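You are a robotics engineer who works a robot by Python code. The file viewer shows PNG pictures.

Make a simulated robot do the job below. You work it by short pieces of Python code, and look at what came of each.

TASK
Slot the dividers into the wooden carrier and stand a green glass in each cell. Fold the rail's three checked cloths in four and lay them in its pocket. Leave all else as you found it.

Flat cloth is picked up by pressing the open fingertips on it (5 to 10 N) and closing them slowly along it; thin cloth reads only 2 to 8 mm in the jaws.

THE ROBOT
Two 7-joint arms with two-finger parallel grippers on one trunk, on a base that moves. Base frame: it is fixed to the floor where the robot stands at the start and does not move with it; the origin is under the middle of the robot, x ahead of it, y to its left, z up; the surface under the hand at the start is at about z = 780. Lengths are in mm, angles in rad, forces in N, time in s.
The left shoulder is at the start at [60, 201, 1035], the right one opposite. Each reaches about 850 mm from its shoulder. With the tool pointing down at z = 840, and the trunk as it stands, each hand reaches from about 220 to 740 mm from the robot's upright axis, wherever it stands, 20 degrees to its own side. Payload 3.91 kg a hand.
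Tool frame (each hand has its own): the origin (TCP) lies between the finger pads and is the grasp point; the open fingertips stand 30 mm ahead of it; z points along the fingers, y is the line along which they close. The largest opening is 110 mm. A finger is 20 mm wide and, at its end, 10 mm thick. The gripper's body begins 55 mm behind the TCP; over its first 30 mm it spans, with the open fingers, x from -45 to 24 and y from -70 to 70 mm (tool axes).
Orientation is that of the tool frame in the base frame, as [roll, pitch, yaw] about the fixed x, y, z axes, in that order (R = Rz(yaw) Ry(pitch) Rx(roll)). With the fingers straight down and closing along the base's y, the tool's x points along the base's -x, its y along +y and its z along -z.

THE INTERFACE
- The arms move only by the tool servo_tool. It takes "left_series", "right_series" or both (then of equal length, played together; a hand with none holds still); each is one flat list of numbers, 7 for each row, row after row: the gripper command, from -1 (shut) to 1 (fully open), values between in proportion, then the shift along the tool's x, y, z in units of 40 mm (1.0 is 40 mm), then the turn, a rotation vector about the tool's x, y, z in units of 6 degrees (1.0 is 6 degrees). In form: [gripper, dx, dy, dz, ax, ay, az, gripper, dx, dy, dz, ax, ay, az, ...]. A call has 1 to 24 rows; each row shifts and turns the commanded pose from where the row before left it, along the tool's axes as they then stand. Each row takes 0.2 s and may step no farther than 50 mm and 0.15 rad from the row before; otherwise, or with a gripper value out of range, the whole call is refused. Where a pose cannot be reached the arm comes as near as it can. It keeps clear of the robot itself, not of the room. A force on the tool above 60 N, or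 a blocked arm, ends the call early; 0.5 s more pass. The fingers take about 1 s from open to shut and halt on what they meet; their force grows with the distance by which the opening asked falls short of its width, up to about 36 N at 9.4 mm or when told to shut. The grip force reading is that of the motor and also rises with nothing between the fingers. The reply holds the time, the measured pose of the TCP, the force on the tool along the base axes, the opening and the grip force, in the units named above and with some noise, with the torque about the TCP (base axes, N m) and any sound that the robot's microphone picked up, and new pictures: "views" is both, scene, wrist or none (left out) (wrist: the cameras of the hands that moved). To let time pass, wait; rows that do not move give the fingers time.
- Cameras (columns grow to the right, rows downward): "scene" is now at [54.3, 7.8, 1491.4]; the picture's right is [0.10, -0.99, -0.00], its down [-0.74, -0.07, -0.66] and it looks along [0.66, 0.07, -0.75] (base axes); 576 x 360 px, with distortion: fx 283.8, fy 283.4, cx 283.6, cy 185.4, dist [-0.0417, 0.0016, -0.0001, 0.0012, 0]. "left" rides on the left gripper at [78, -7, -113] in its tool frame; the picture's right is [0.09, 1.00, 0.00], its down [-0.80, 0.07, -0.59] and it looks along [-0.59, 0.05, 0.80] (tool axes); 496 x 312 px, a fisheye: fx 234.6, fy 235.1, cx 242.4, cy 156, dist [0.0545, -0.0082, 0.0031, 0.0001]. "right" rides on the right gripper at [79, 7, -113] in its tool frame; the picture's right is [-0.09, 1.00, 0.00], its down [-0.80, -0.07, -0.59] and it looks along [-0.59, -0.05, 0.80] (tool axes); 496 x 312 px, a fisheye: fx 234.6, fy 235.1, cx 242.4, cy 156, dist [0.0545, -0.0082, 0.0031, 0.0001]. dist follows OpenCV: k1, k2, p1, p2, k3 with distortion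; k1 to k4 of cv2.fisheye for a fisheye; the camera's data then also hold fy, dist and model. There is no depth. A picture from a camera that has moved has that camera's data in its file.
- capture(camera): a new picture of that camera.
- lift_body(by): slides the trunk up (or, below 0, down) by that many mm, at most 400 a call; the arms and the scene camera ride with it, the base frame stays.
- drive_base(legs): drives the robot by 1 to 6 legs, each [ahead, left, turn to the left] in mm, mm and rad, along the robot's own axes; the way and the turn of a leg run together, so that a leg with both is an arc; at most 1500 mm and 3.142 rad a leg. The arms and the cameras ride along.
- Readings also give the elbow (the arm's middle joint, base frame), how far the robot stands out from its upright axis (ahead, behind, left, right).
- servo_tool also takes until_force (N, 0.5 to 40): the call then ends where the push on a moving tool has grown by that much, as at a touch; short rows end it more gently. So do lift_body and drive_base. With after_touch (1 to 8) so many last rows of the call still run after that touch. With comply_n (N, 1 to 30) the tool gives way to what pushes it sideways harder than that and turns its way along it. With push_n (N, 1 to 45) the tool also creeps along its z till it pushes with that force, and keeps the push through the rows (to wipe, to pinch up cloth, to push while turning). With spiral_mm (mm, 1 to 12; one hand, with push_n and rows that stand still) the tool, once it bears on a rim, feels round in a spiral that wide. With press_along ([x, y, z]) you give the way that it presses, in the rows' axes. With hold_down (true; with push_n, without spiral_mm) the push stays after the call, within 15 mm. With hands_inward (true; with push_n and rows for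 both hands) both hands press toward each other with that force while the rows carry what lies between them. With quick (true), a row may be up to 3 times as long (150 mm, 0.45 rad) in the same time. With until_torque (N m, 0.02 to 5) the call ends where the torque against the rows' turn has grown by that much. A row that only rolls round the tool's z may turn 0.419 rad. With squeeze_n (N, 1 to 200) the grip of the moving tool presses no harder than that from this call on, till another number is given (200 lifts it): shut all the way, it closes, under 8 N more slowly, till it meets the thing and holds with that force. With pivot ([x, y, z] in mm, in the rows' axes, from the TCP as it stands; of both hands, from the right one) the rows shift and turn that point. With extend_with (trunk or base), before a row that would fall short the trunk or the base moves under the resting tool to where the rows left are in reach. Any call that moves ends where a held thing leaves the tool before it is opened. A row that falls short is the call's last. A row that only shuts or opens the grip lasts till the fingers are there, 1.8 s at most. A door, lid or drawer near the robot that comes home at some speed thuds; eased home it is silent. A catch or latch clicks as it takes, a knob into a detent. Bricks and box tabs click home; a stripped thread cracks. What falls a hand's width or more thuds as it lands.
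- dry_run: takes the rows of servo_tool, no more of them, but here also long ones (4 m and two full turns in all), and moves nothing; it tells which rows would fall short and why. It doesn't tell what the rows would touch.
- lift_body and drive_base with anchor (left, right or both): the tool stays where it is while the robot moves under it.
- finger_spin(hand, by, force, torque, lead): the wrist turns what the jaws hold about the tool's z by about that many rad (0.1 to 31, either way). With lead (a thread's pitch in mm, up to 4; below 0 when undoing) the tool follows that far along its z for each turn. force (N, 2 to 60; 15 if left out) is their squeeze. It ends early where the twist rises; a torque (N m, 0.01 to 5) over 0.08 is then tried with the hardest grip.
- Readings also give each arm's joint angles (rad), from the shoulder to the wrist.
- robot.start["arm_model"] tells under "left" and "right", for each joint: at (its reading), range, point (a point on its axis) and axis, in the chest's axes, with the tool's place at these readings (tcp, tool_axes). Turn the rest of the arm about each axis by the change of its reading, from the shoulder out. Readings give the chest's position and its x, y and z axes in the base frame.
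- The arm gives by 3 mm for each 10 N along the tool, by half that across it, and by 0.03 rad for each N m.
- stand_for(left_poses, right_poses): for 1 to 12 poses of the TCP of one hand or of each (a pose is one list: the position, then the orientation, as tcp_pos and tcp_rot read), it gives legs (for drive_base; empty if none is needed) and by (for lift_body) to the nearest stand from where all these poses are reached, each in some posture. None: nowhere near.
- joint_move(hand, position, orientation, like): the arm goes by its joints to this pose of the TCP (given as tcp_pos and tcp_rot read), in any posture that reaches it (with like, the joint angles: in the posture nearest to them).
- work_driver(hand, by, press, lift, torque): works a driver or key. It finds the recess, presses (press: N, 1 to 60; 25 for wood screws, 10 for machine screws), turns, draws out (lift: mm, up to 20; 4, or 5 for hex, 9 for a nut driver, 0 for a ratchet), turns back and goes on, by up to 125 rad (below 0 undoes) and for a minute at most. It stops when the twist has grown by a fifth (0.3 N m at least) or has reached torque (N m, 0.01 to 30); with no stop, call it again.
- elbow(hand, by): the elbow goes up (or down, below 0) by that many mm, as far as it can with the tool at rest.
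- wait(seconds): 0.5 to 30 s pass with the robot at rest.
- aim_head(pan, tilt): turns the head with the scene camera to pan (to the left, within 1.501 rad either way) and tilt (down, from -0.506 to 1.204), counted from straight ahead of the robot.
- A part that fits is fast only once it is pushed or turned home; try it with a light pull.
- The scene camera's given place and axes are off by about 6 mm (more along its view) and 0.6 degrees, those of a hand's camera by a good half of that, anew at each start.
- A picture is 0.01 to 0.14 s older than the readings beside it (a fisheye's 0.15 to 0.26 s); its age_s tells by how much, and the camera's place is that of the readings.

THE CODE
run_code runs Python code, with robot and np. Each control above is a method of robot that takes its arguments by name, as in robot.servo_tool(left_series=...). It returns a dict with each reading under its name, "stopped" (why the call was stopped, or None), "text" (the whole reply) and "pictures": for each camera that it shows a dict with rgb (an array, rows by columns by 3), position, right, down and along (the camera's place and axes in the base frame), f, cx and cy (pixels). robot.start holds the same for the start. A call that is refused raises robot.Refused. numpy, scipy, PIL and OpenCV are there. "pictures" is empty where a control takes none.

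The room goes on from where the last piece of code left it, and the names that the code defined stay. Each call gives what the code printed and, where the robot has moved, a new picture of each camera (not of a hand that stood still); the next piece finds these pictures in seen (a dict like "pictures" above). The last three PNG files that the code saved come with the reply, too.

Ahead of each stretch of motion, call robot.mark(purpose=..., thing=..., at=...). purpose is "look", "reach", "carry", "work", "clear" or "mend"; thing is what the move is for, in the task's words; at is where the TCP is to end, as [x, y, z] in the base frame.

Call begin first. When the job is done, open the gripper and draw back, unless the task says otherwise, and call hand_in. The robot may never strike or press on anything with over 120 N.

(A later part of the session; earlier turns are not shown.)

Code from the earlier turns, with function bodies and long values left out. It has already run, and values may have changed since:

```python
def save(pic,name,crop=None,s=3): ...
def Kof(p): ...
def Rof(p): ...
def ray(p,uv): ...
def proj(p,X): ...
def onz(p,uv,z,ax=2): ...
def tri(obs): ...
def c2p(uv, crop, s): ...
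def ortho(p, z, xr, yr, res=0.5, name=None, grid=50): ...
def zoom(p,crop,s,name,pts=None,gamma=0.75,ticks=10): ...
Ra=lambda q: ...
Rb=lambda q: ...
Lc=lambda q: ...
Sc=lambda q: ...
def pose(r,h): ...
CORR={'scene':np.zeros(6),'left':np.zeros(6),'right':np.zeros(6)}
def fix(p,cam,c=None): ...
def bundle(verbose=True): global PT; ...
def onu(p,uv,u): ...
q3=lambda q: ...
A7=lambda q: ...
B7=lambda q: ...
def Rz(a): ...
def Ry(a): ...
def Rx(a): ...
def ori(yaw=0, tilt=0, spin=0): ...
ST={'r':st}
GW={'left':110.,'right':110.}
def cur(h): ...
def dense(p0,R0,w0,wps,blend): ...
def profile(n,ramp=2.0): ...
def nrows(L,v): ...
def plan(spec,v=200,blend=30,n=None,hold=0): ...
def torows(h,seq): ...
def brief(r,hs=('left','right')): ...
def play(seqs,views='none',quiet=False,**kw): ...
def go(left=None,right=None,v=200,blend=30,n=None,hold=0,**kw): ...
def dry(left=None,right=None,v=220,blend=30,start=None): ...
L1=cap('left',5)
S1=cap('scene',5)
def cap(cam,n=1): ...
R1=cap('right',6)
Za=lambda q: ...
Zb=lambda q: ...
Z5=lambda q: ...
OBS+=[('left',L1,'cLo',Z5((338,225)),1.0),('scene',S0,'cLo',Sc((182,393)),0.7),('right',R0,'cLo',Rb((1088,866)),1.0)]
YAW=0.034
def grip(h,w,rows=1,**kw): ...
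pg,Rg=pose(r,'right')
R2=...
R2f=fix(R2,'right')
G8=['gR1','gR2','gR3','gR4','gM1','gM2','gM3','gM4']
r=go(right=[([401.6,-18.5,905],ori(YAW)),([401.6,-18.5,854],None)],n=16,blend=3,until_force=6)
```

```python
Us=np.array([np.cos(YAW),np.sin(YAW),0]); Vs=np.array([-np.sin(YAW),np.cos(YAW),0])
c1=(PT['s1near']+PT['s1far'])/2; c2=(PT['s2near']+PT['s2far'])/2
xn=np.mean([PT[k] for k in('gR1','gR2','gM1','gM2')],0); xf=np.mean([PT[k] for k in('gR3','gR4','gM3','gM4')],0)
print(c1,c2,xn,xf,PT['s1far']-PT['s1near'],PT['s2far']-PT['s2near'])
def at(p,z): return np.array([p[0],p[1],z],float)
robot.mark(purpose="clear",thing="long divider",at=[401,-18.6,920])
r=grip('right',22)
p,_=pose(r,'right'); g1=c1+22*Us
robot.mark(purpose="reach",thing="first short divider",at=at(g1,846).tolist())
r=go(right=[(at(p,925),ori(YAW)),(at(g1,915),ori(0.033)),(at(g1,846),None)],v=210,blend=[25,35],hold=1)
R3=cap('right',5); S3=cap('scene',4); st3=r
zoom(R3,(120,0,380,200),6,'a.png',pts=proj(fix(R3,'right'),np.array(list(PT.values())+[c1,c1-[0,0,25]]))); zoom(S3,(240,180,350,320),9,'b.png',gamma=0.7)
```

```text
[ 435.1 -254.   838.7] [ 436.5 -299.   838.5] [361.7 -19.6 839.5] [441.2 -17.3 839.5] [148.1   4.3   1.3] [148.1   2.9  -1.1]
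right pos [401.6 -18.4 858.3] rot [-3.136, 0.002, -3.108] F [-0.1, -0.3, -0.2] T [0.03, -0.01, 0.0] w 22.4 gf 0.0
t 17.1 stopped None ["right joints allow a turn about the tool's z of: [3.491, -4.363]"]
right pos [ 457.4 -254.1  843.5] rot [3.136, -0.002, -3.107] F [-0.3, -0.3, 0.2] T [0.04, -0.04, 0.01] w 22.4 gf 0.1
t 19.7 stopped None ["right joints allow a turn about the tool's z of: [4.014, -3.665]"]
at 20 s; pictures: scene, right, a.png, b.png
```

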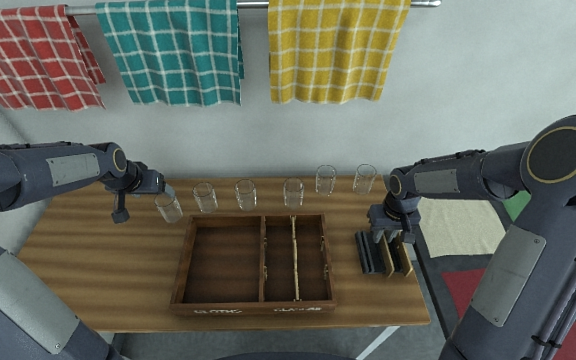

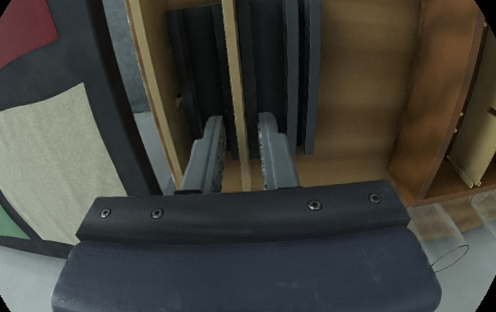

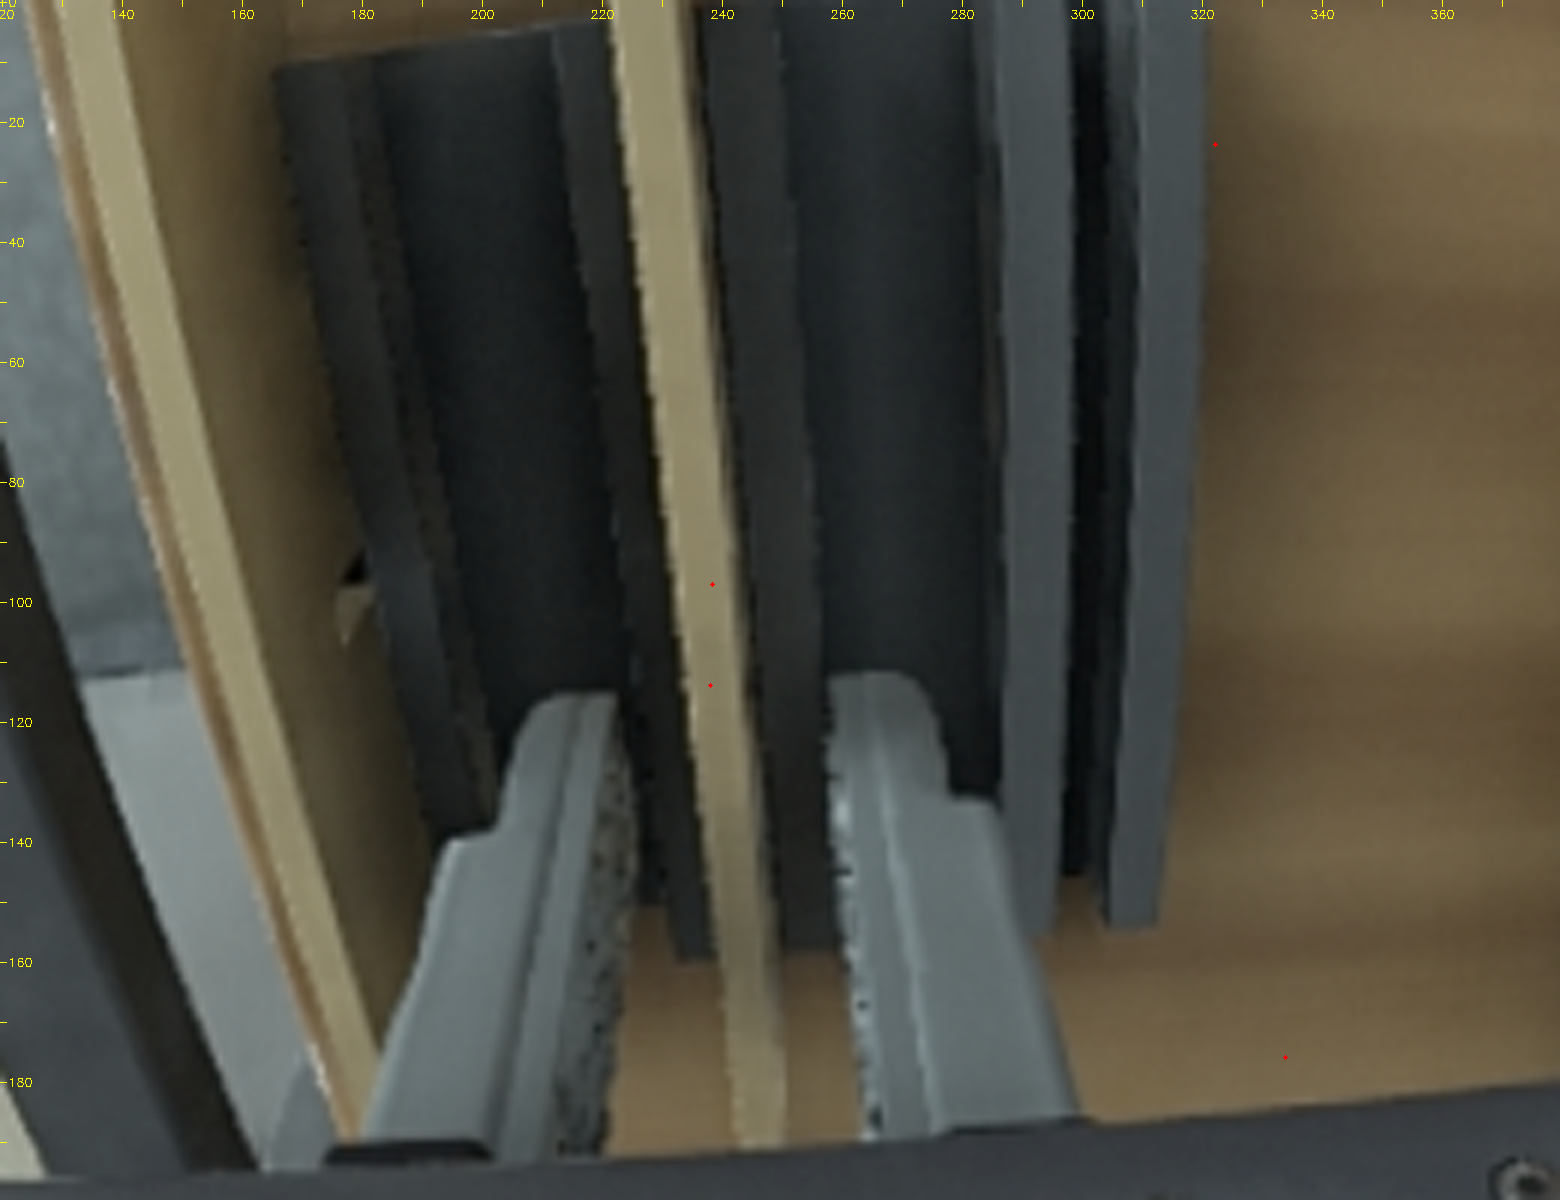

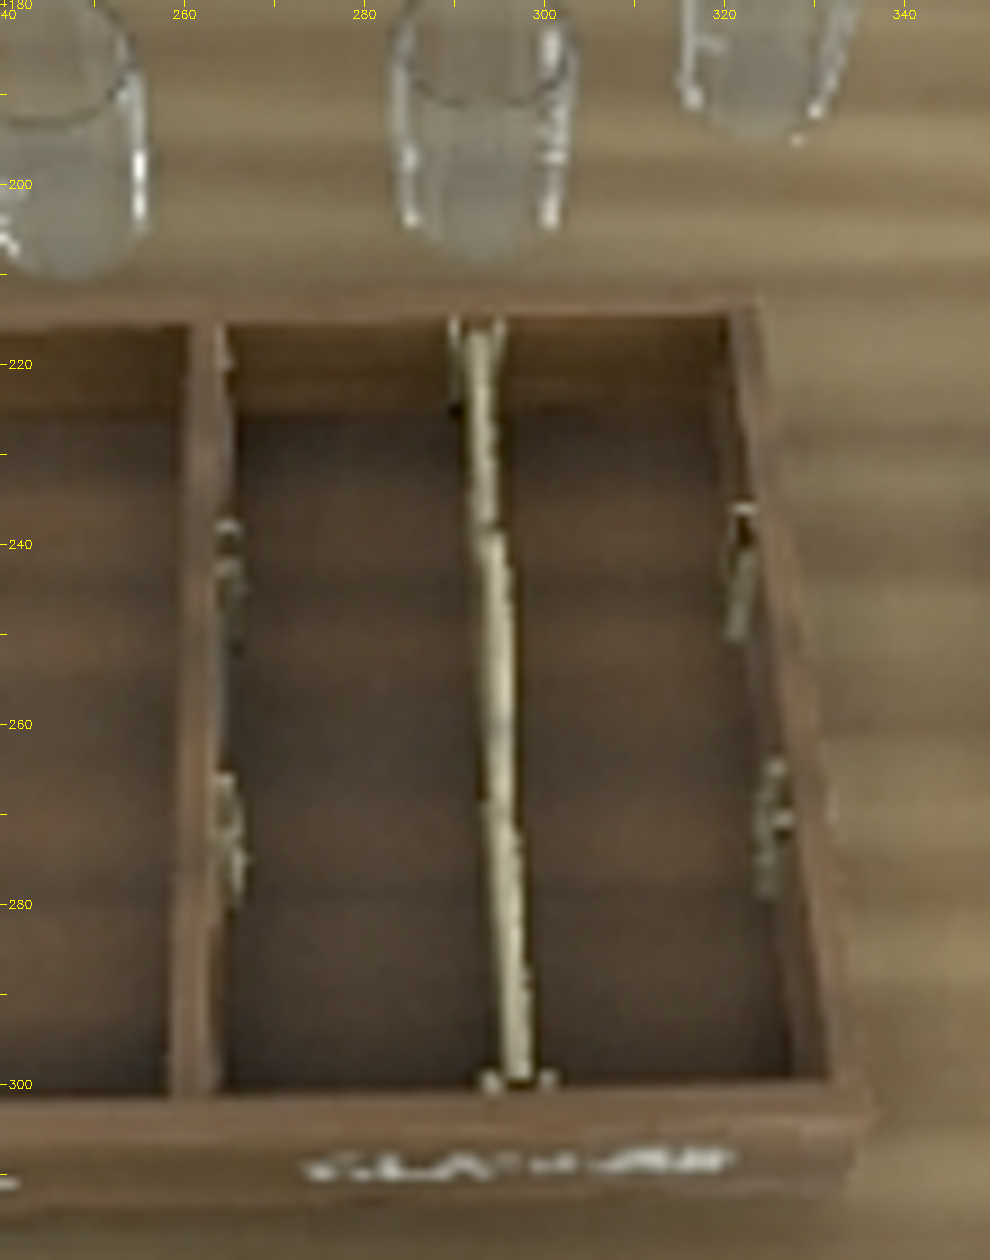

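```python
R3f=fix(R3,'right'); R1f=fix(R1,'right')
print('s2 slot',onz(R3f,[Zb((336,592)),Zb((345,643)),Zb((366,548)),Zb((378,625))],-296,ax=1))
print('s2 slot R1',onz(R1f,[Zb((228,572)),Zb((232,588))],-296,ax=1),'s1 slot R1',onz(R1f,[Zb((477,545)),Zb((481,568))],-251,ax=1))
r=grip('right',0)
pg,Rg=pose(r,'right'); off=(pg-c1)@Us; print('off',off)
Rx90=ori(YAW+np.pi/2)
t1=xn+off*Vs
robot.mark(purpose="carry",thing="first short divider",at=at(t1,pg[2]+58).tolist())
wp=[(at(pg,925),Rg),(at(t1+[20,-70,0],950),ori(YAW+1.2)),(at(t1,945),Rx90),(at(t1,pg[2]+60),None)]
dry(right=wp)
```

```text
s2 slot [[ 433.4 -296.   811.8]
 [ 439.4 -296.   812.3]
 [ 433.7 -296.   797. ]
 [ 443.4 -296.   798. ]]
s2 slot R1 [[ 431.7 -296.   814.5]
 [ 434.8 -296.   814.5]] s1 slot R1 [[ 431.4 -251.   815.3]
 [ 435.6 -251.   815. ]]
right pos [ 457.3 -254.   843.9] rot [3.136, -0.002, -3.107] F [-0.4, -0.1, -0.1] T [0.02, -0.05, 0.01] w 3.9 gf 36.1
t 20.7 stopped None ["right joints allow a turn about the tool's z of: [4.014, -3.665]"]
off 22.20768485120327
every row is in reach
at 21 s; pictures: scene, right
```

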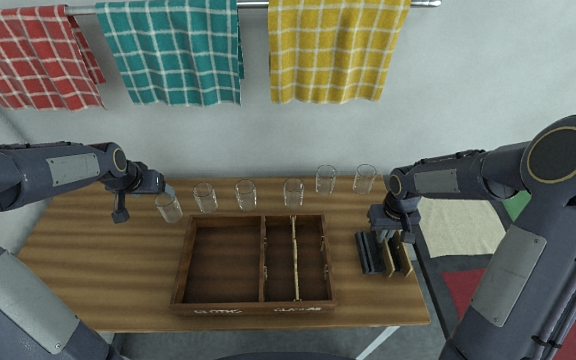

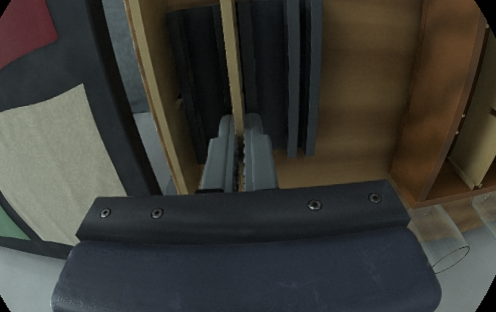

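```python
Rx90=Rz(np.pi/2)@Rz(YAW-0.034)@Rg
wp=[(at(pg,930),Rg),(at(t1+[20,-70,0],945),Rz(1.25)@Rg),(at(t1,940),Rx90),(at(t1,pg[2]+58),None)]
r=go(right=wp,v=230,blend=[30,40,15],hold=1)
R4=cap('right',5); S4=cap('scene',4); st4=r
zoom(R4,(120,0,380,200),6,'a.png',pts=proj(fix(R4,'right'),np.array(list(PT.values())+[xn,xn-[0,0,25],xn-74*Vs]))); zoom(S4,(240,180,350,320),9,'b.png',gamma=0.7)
print(t1)
```

```text
right pos [361.1   3.7 901.7] rot [3.133, -0.004, -1.536] F [0.0, -0.5, 0.1] T [0.07, 0.0, 0.0] w 3.9 gf 36.5
t 24.3 stopped None ["right joints allow a turn about the tool's z of: [4.887, -2.967]"]
[361.    2.6 839.5]
at 24 s; pictures: scene, right, a.png, b.png
```

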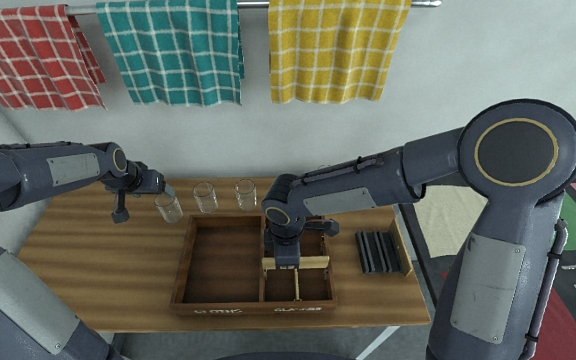

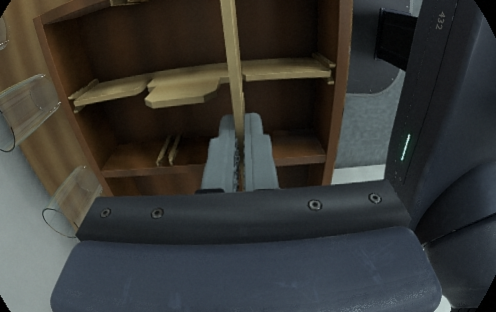

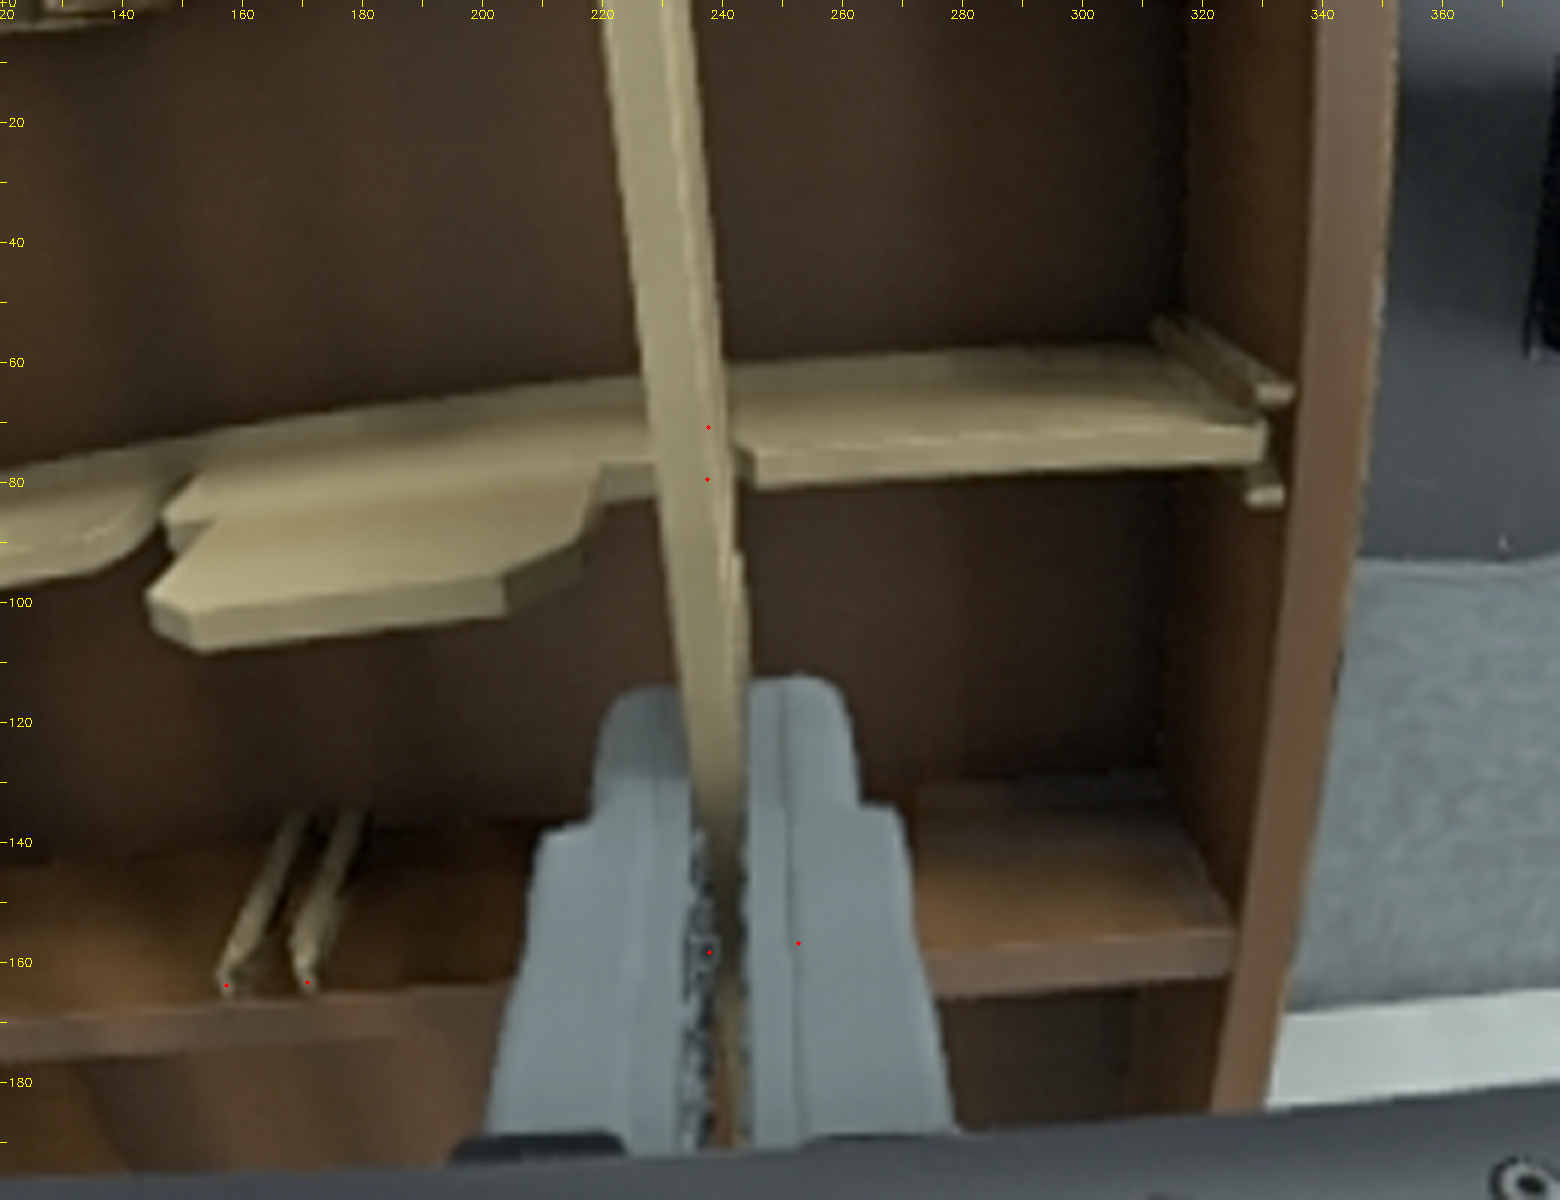

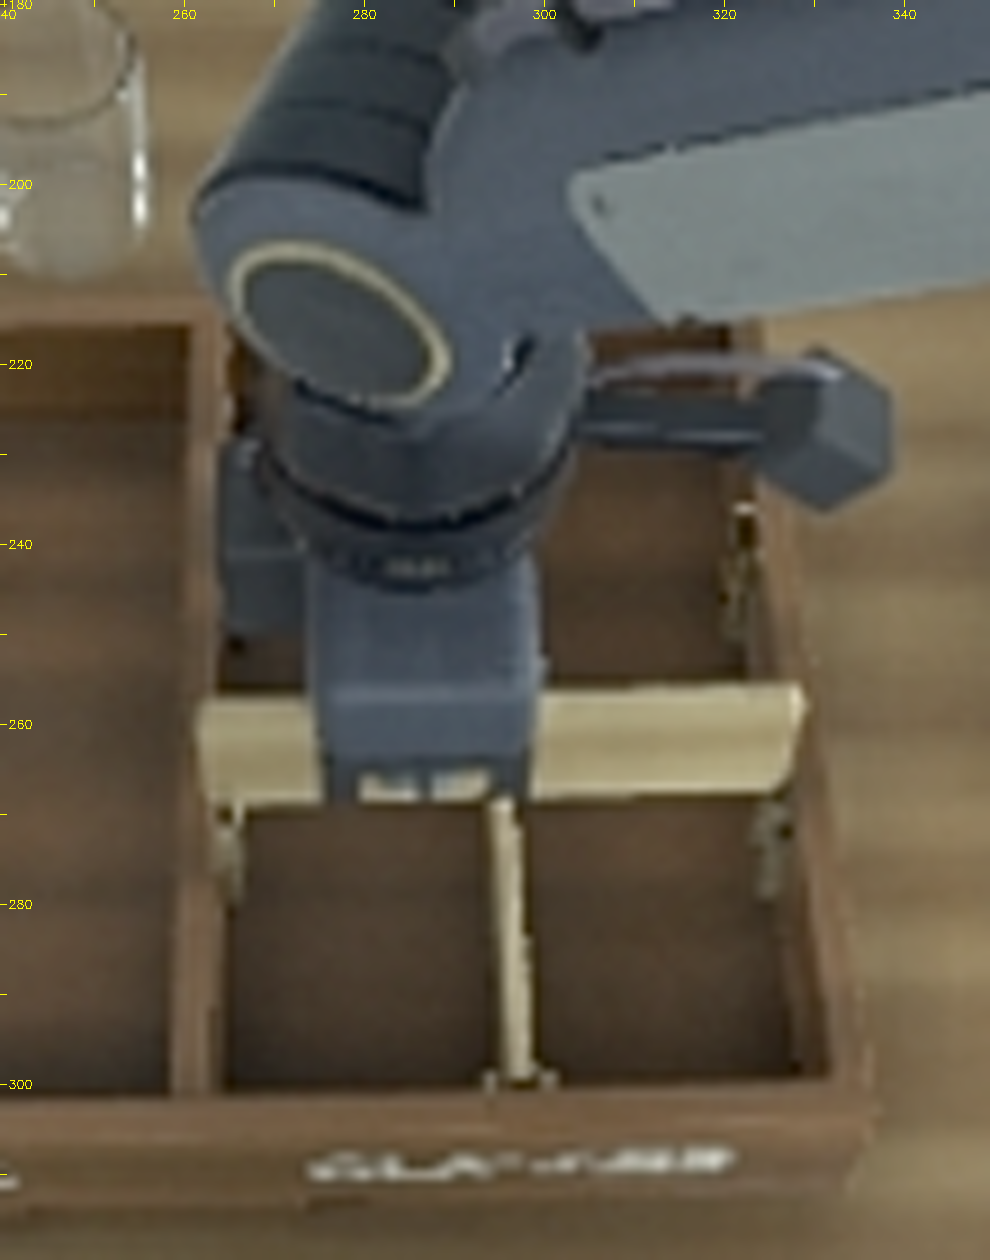

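```python
S4f=fix(S4,'scene'); Z9=lambda q:c2p(q,(240,180),9); R4f=fix(R4,'right')
print('top ends',onz(S4f,[Z9((197,703)),Z9((805,688))],896)); print('guides',onz(S4f,[Z9((228,818)),Z9((782,818)),Z9((505,810))],839))
print('long top at slot',onz(R4f,[Zb((757,468)),Zb((1250,444)),Zb((130,560)),Zb((168,530))],838.5))
robot.mark(purpose="work",thing="first short divider",at=[361.2,2.0,844])
Rt=Rz(np.pi/2)@Rg
r=go(right=[([361.2,2.0,895],Rt),([361.2,2.0,840],None)],n=16,blend=2,until_force=6)
```

```text
top ends [[359.9  59.4 896. ]
 [364.8 -94.7 896. ]]
guides [[355.2  54.4 839. ]
 [356.  -94.4 839. ]
 [358.  -20.1 839. ]]
long top at slot [[355.2 -20.4 838.5]
 [290.1 -22.2 838.5]
 [441.7 -15.7 838.5]
 [435.  -19.3 838.5]]
right pos [361.    1.8 843.9] rot [3.142, -0.004, -1.536] F [0.5, -0.1, -0.3] T [0.01, -0.06, -0.03] w 3.9 gf 35.9
t 28.1 stopped stopped in row 16 (right hand): the force on the tool changed by as much as was asked; the commanded pose now lies on the row's line, as far along as the tool got ["right joints allow a turn about the tool's z of: [4.887, -2.967]", "stopped in row 16 (right hand): the force on the tool changed by as much as was asked; the commanded pose now lies on the row's line, as far along as the tool got"]
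at 28 s; pictures: scene, right
```

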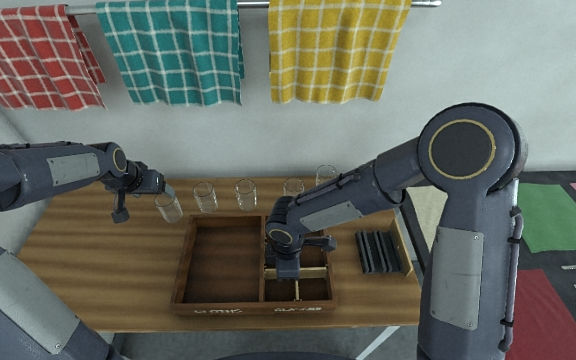

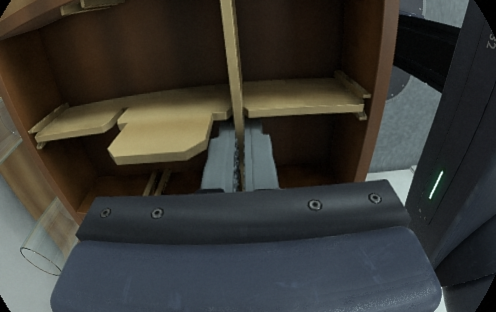

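```python
robot.mark(purpose="clear",thing="first short divider",at=[361,2,925])
r=grip('right',20)
p,Rc=pose(r,'right'); c2=np.array([436.2,-299.2,838.5]); g2=c2+22*Us
robot.mark(purpose="reach",thing="second short divider",at=at(g2,845).tolist())
r=go(right=[(at(p,930),Rc),(at(g2,915),ori(0.031),22),(at(g2,845),None)],v=230,blend=[22,35],hold=1)
R5=cap('right',4); S5=cap('scene',4); st5=r
zoom(R5,(120,0,380,200),6,'a.png',pts=proj(fix(R5,'right'),np.array([c2,c2-[0,0,25]]))); zoom(S5,(240,180,350,320),9,'b.png',gamma=0.7)
```

```text
right pos [360.6   1.9 843.6] rot [3.14, -0.005, -1.536] F [-0.2, -0.3, 0.2] T [0.04, -0.03, 0.0] w 19.9 gf 0.0
t 29.2 stopped None ["right joints allow a turn about the tool's z of: [4.887, -2.967]"]
right pos [ 458.6 -299.9  843.2] rot [3.133, -0.003, -3.105] F [-0.2, -0.2, -0.2] T [0.03, -0.01, 0.01] w 22.7 gf 0.0
t 33.2 stopped None ["right joints allow a turn about the tool's z of: [4.189, -3.491]"]
at 33 s; pictures: scene, right, a.png, b.png
```

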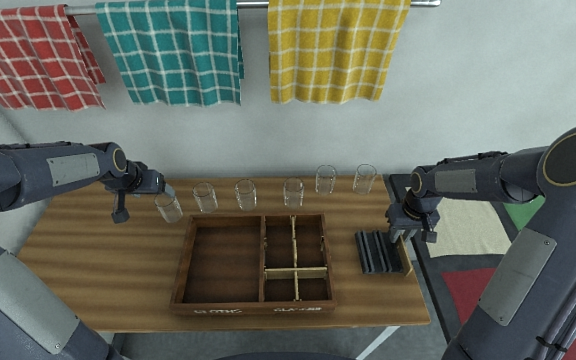

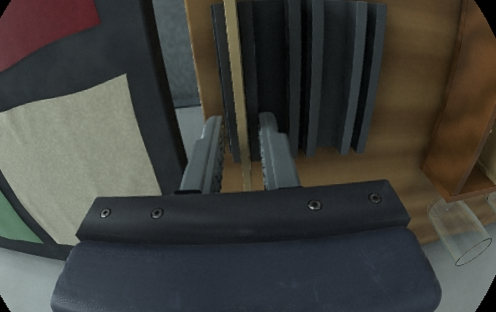

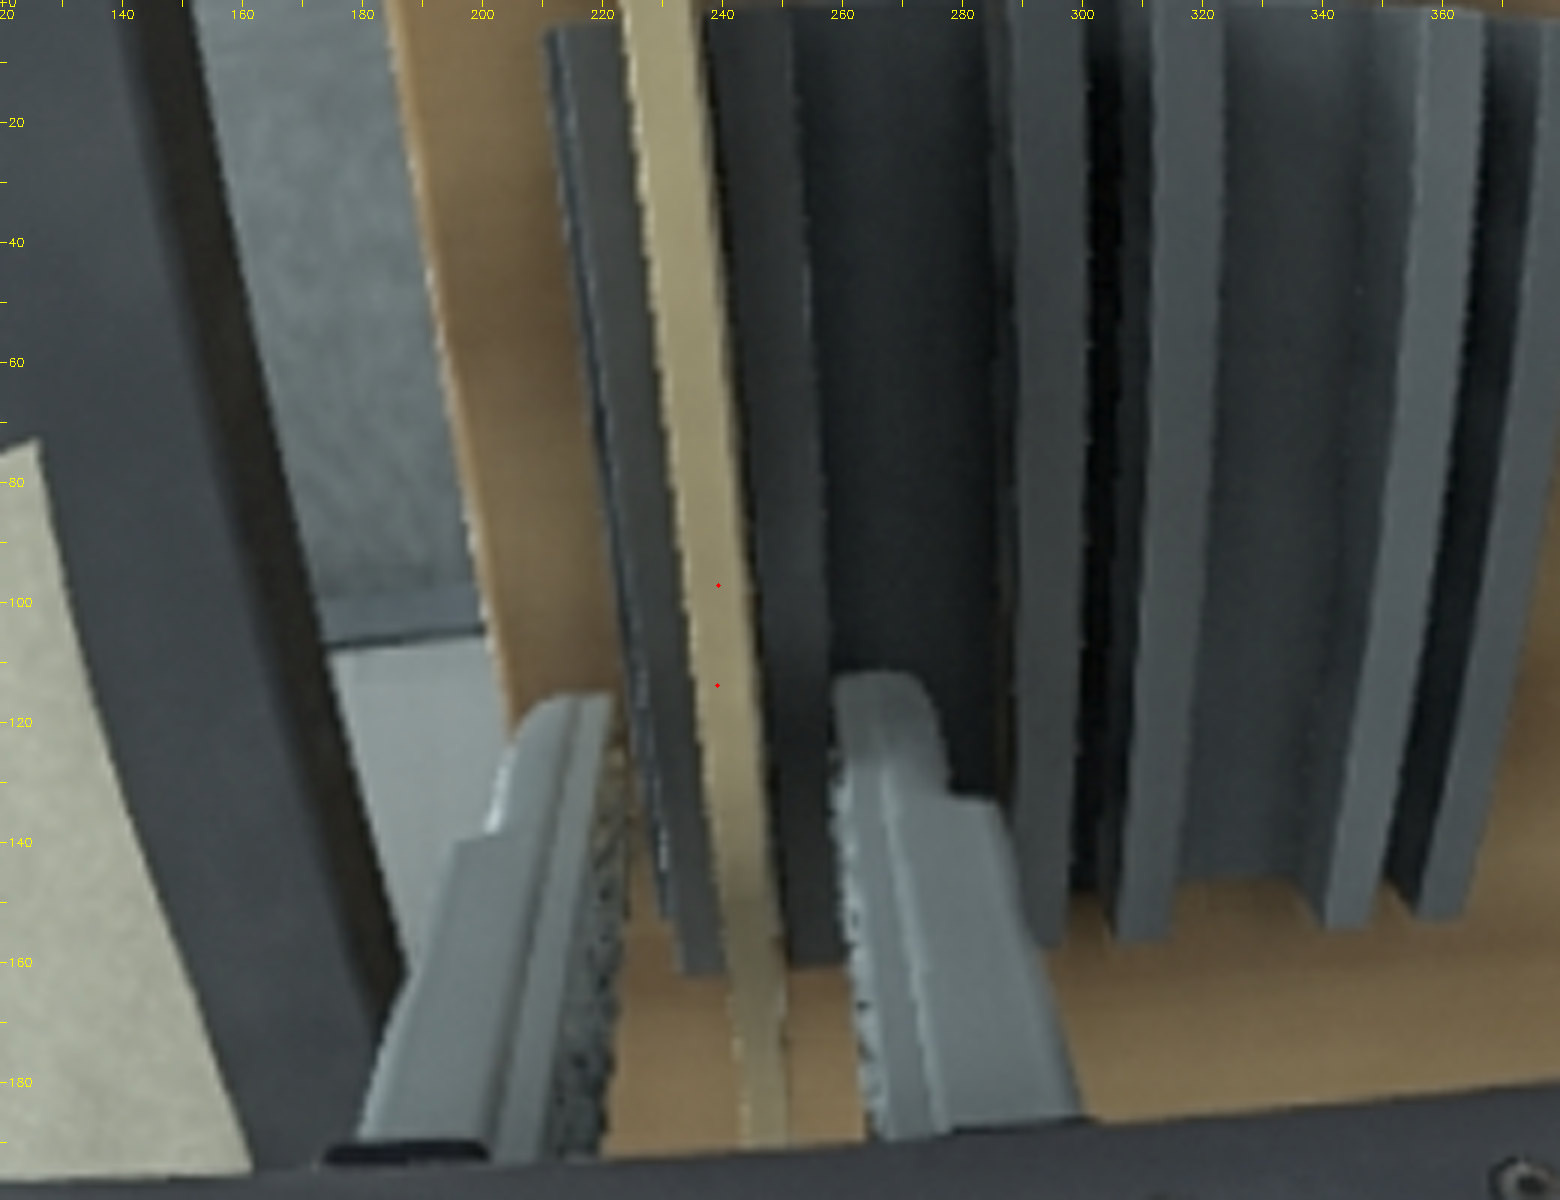

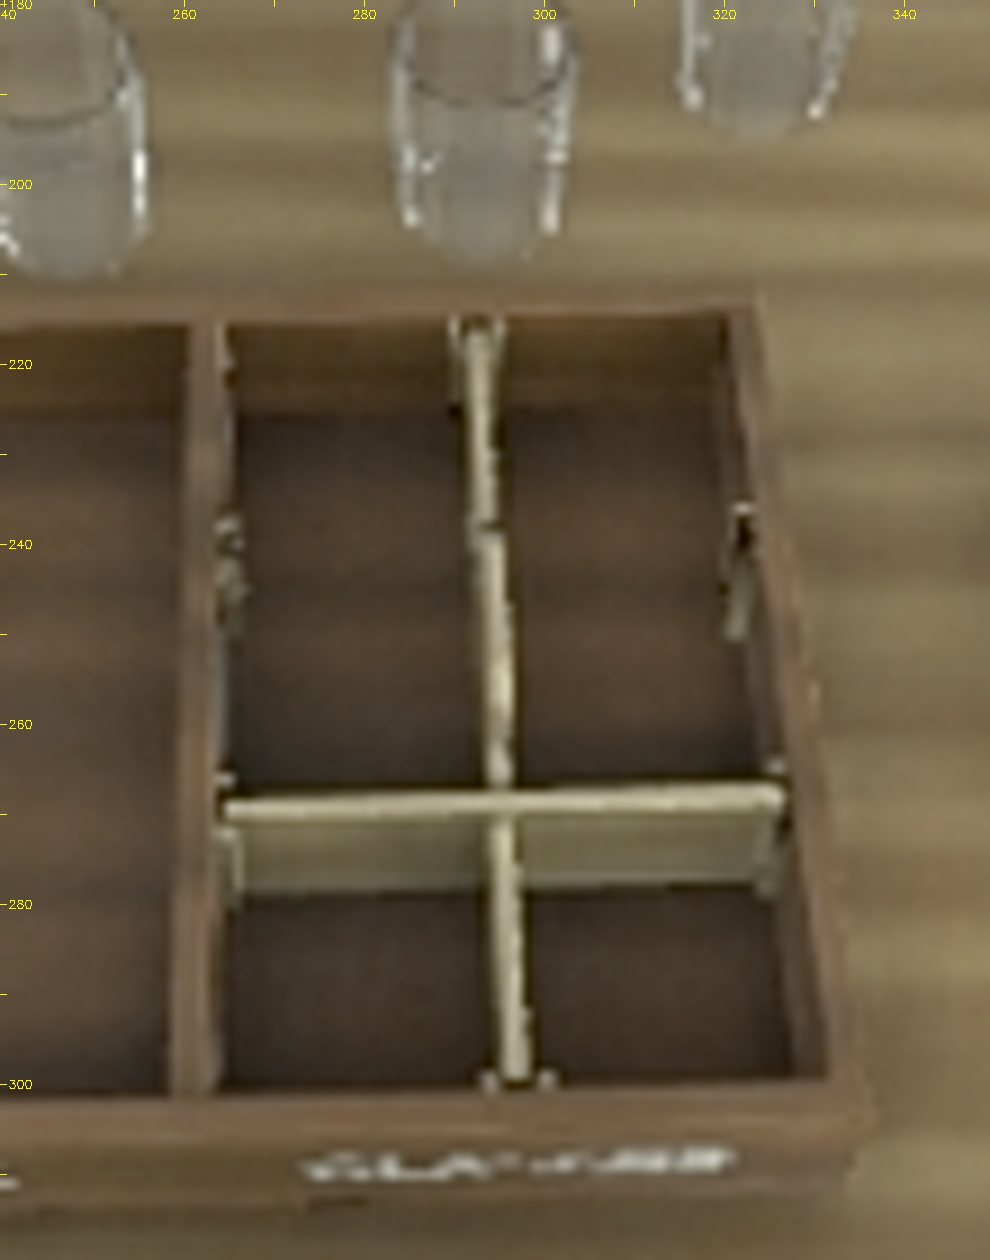

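```python
r=grip('right',0)
pg,Rg=pose(r,'right'); off=(pg-c2)@Us; print('off',off)
t2=xf+(off-0.7)*Vs+[0.2,0,0]
robot.mark(purpose="carry",thing="second short divider",at=at(t2,pg[2]+58).tolist())
Rt=ori(YAW+np.pi/2)
wp=[(at(pg,935),Rg),(at(t2+[5,-90,0],948),ori(YAW+1.25)),(at(t2,942),Rt),(at(t2,pg[2]+58),None)]
r=go(right=wp,v=230,blend=[32,40,15],hold=1)
R6=cap('right',5); S6=cap('scene',4); st6=r
zoom(R6,(120,0,380,200),6,'a.png',pts=proj(fix(R6,'right'),np.array(list(PT.values())+[xf,xf-[0,0,25]]))); zoom(S6,(240,180,350,320),9,'b.png',gamma=0.7)
print(t2)
```

```text
right pos [ 458.4 -298.8  843.6] rot [3.133, -0.003, -3.105] F [0.0, -0.5, 0.0] T [0.08, -0.01, 0.0] w 4.2 gf 36.5
t 33.9 stopped None ["right joints allow a turn about the tool's z of: [4.189, -3.491]"]
off 22.200767015947935
right pos [441.7   4.5 900.4] rot [-3.136, -0.003, -1.541] F [-0.1, -0.5, -0.4] T [0.07, -0.01, 0.0] w 4.2 gf 36.8
t 38.0 stopped None ["right joints allow a turn about the tool's z of: [4.887, -2.618]"]
[440.7   4.2 839.5]
at 38 s; pictures: scene, right, a.png, b.png
```

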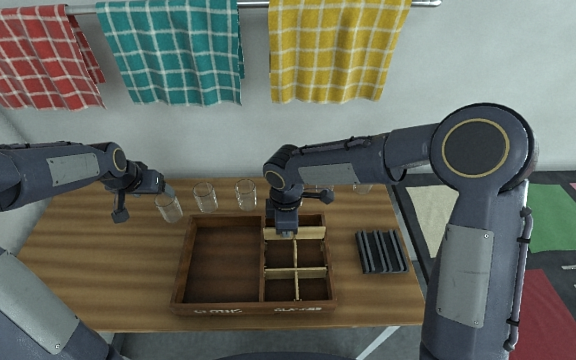

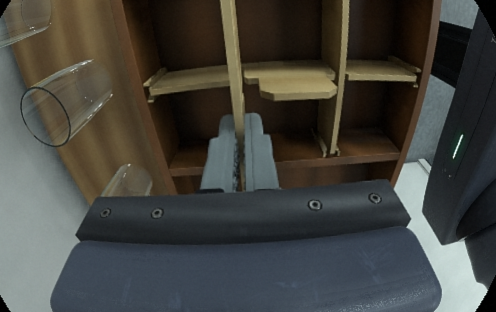

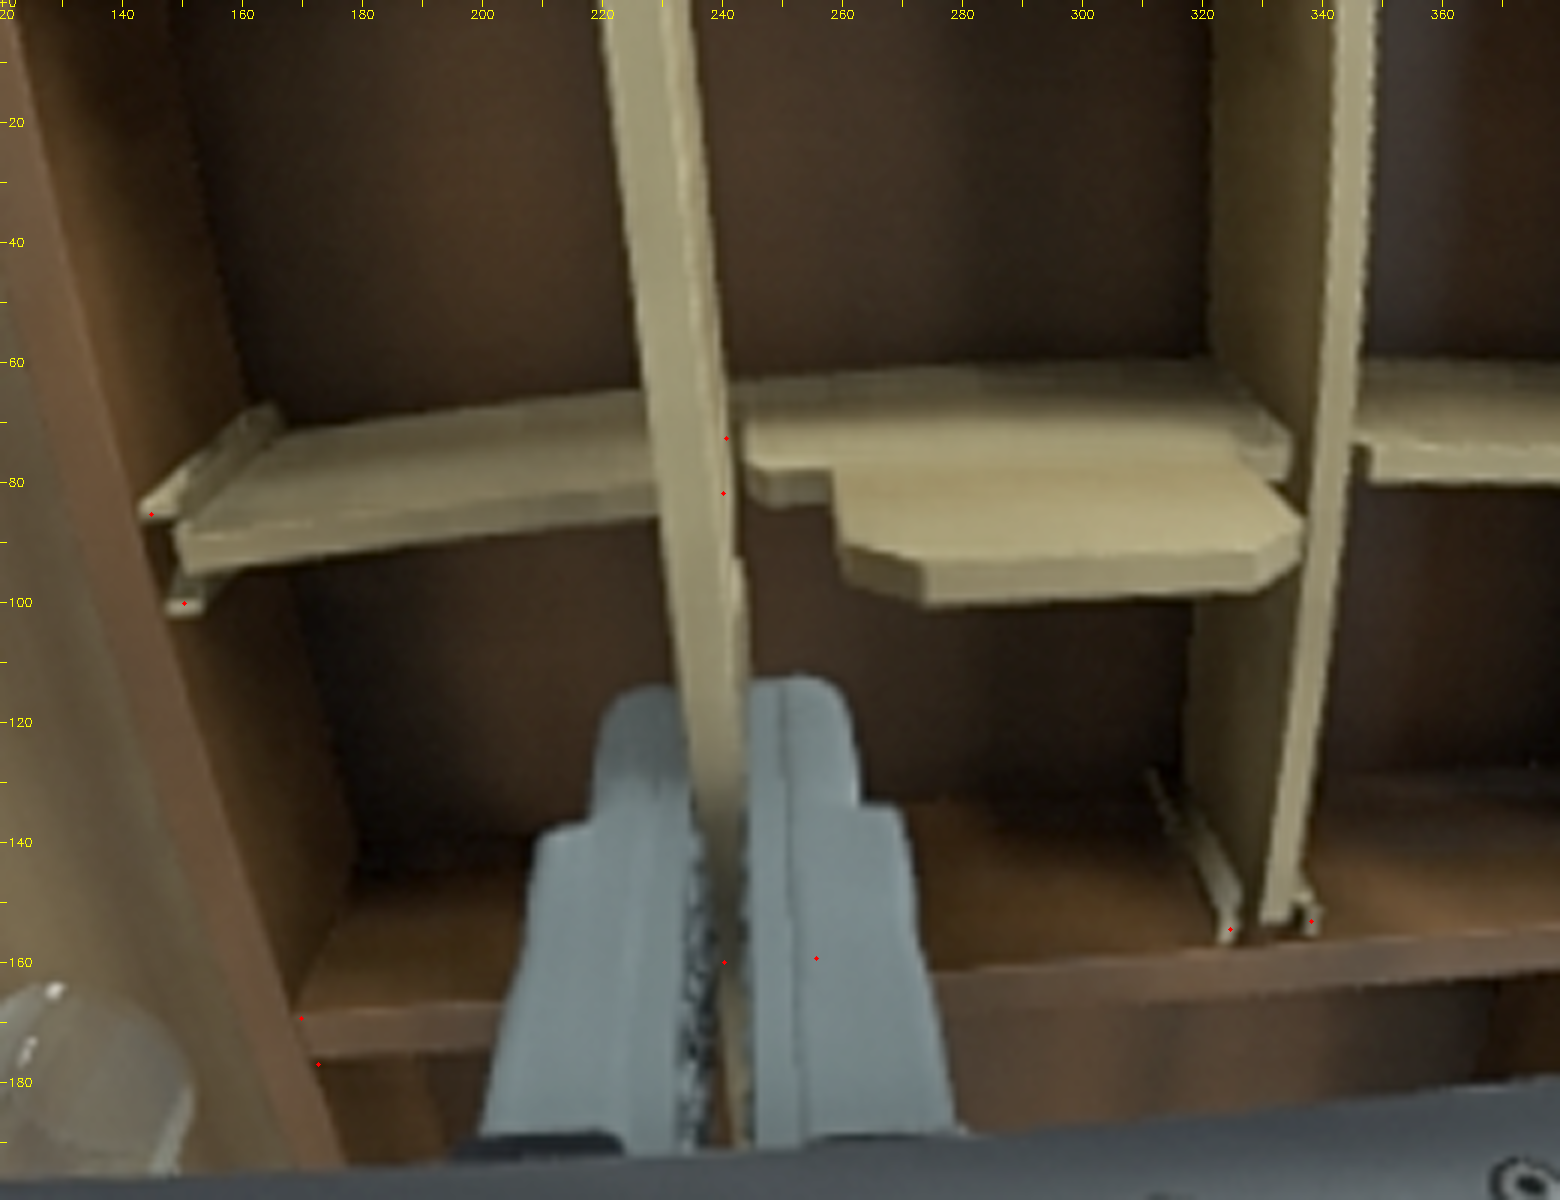

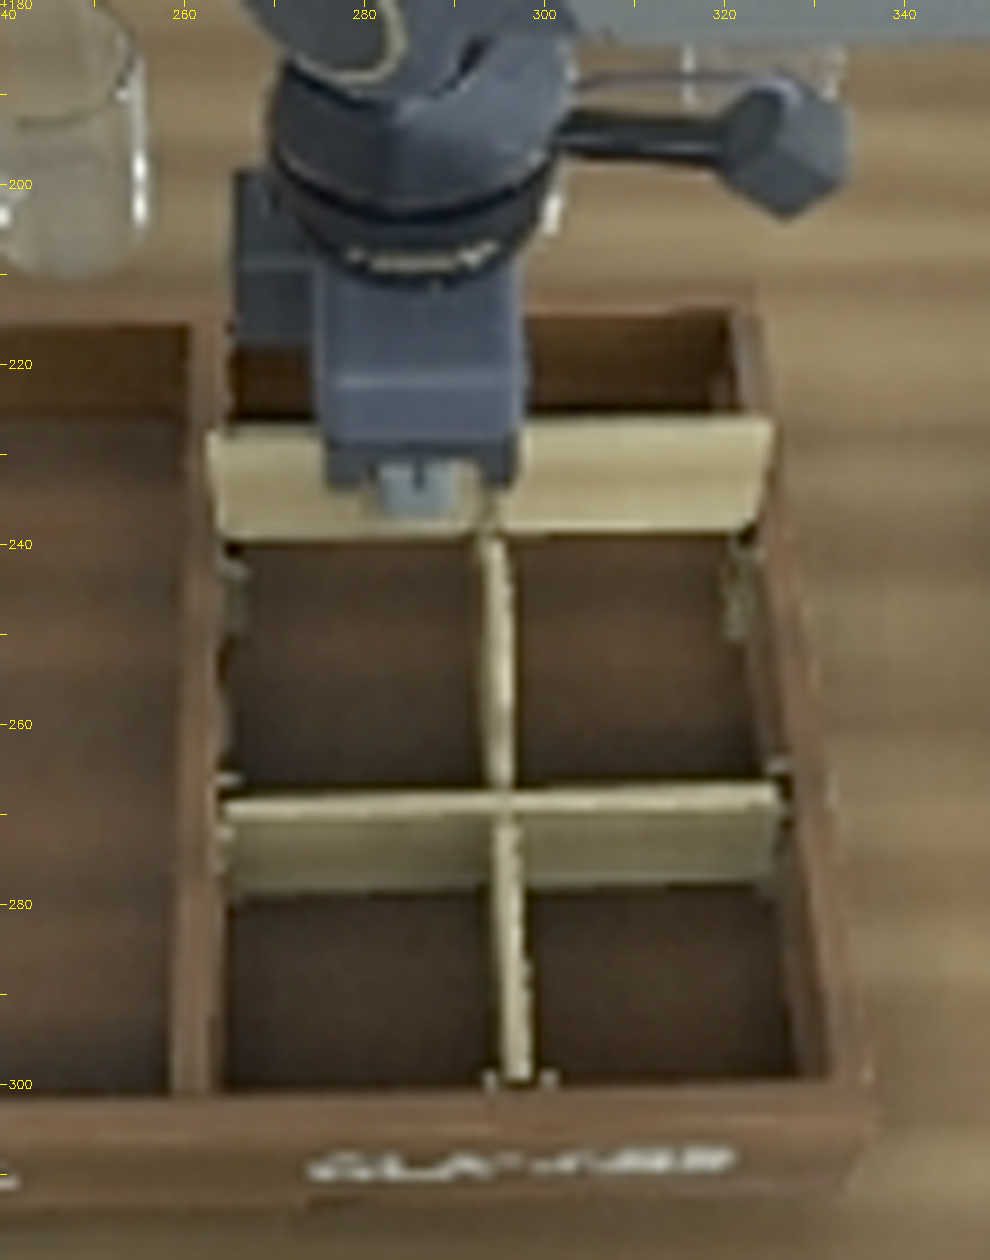

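```python
robot.mark(purpose="work",thing="second short divider",at=[440.3,4.0,844])
r=go(right=[([440.3,4.0,895],Rt),([440.3,4.0,840],None)],n=16,blend=2,until_force=6)
zoom(S1,(150,155,390,230),7,'a.png',gamma=0.8)
zoom(L1,(0,20,290,145),6,'b.png')
zoom(R6,(0,0,160,200),6,'c.png')
```

```text
right pos [441.2   2.9 843.6] rot [3.138, -0.004, -1.539] F [0.4, -0.4, -0.3] T [0.06, -0.04, 0.06] w 4.2 gf 36.3
t 41.9 stopped stopped in row 16 (right hand): the force on the tool changed by as much as was asked; the commanded pose now lies on the row's line, as far along as the tool got ["right joints allow a turn about the tool's z of: [4.887, -2.618]", "stopped in row 16 (right hand): the force on the tool changed by as much as was asked; the commanded pose now lies on the row's line, as far along as the tool got"]
at 42 s; pictures: scene, right, a.png, b.png, c.png
```

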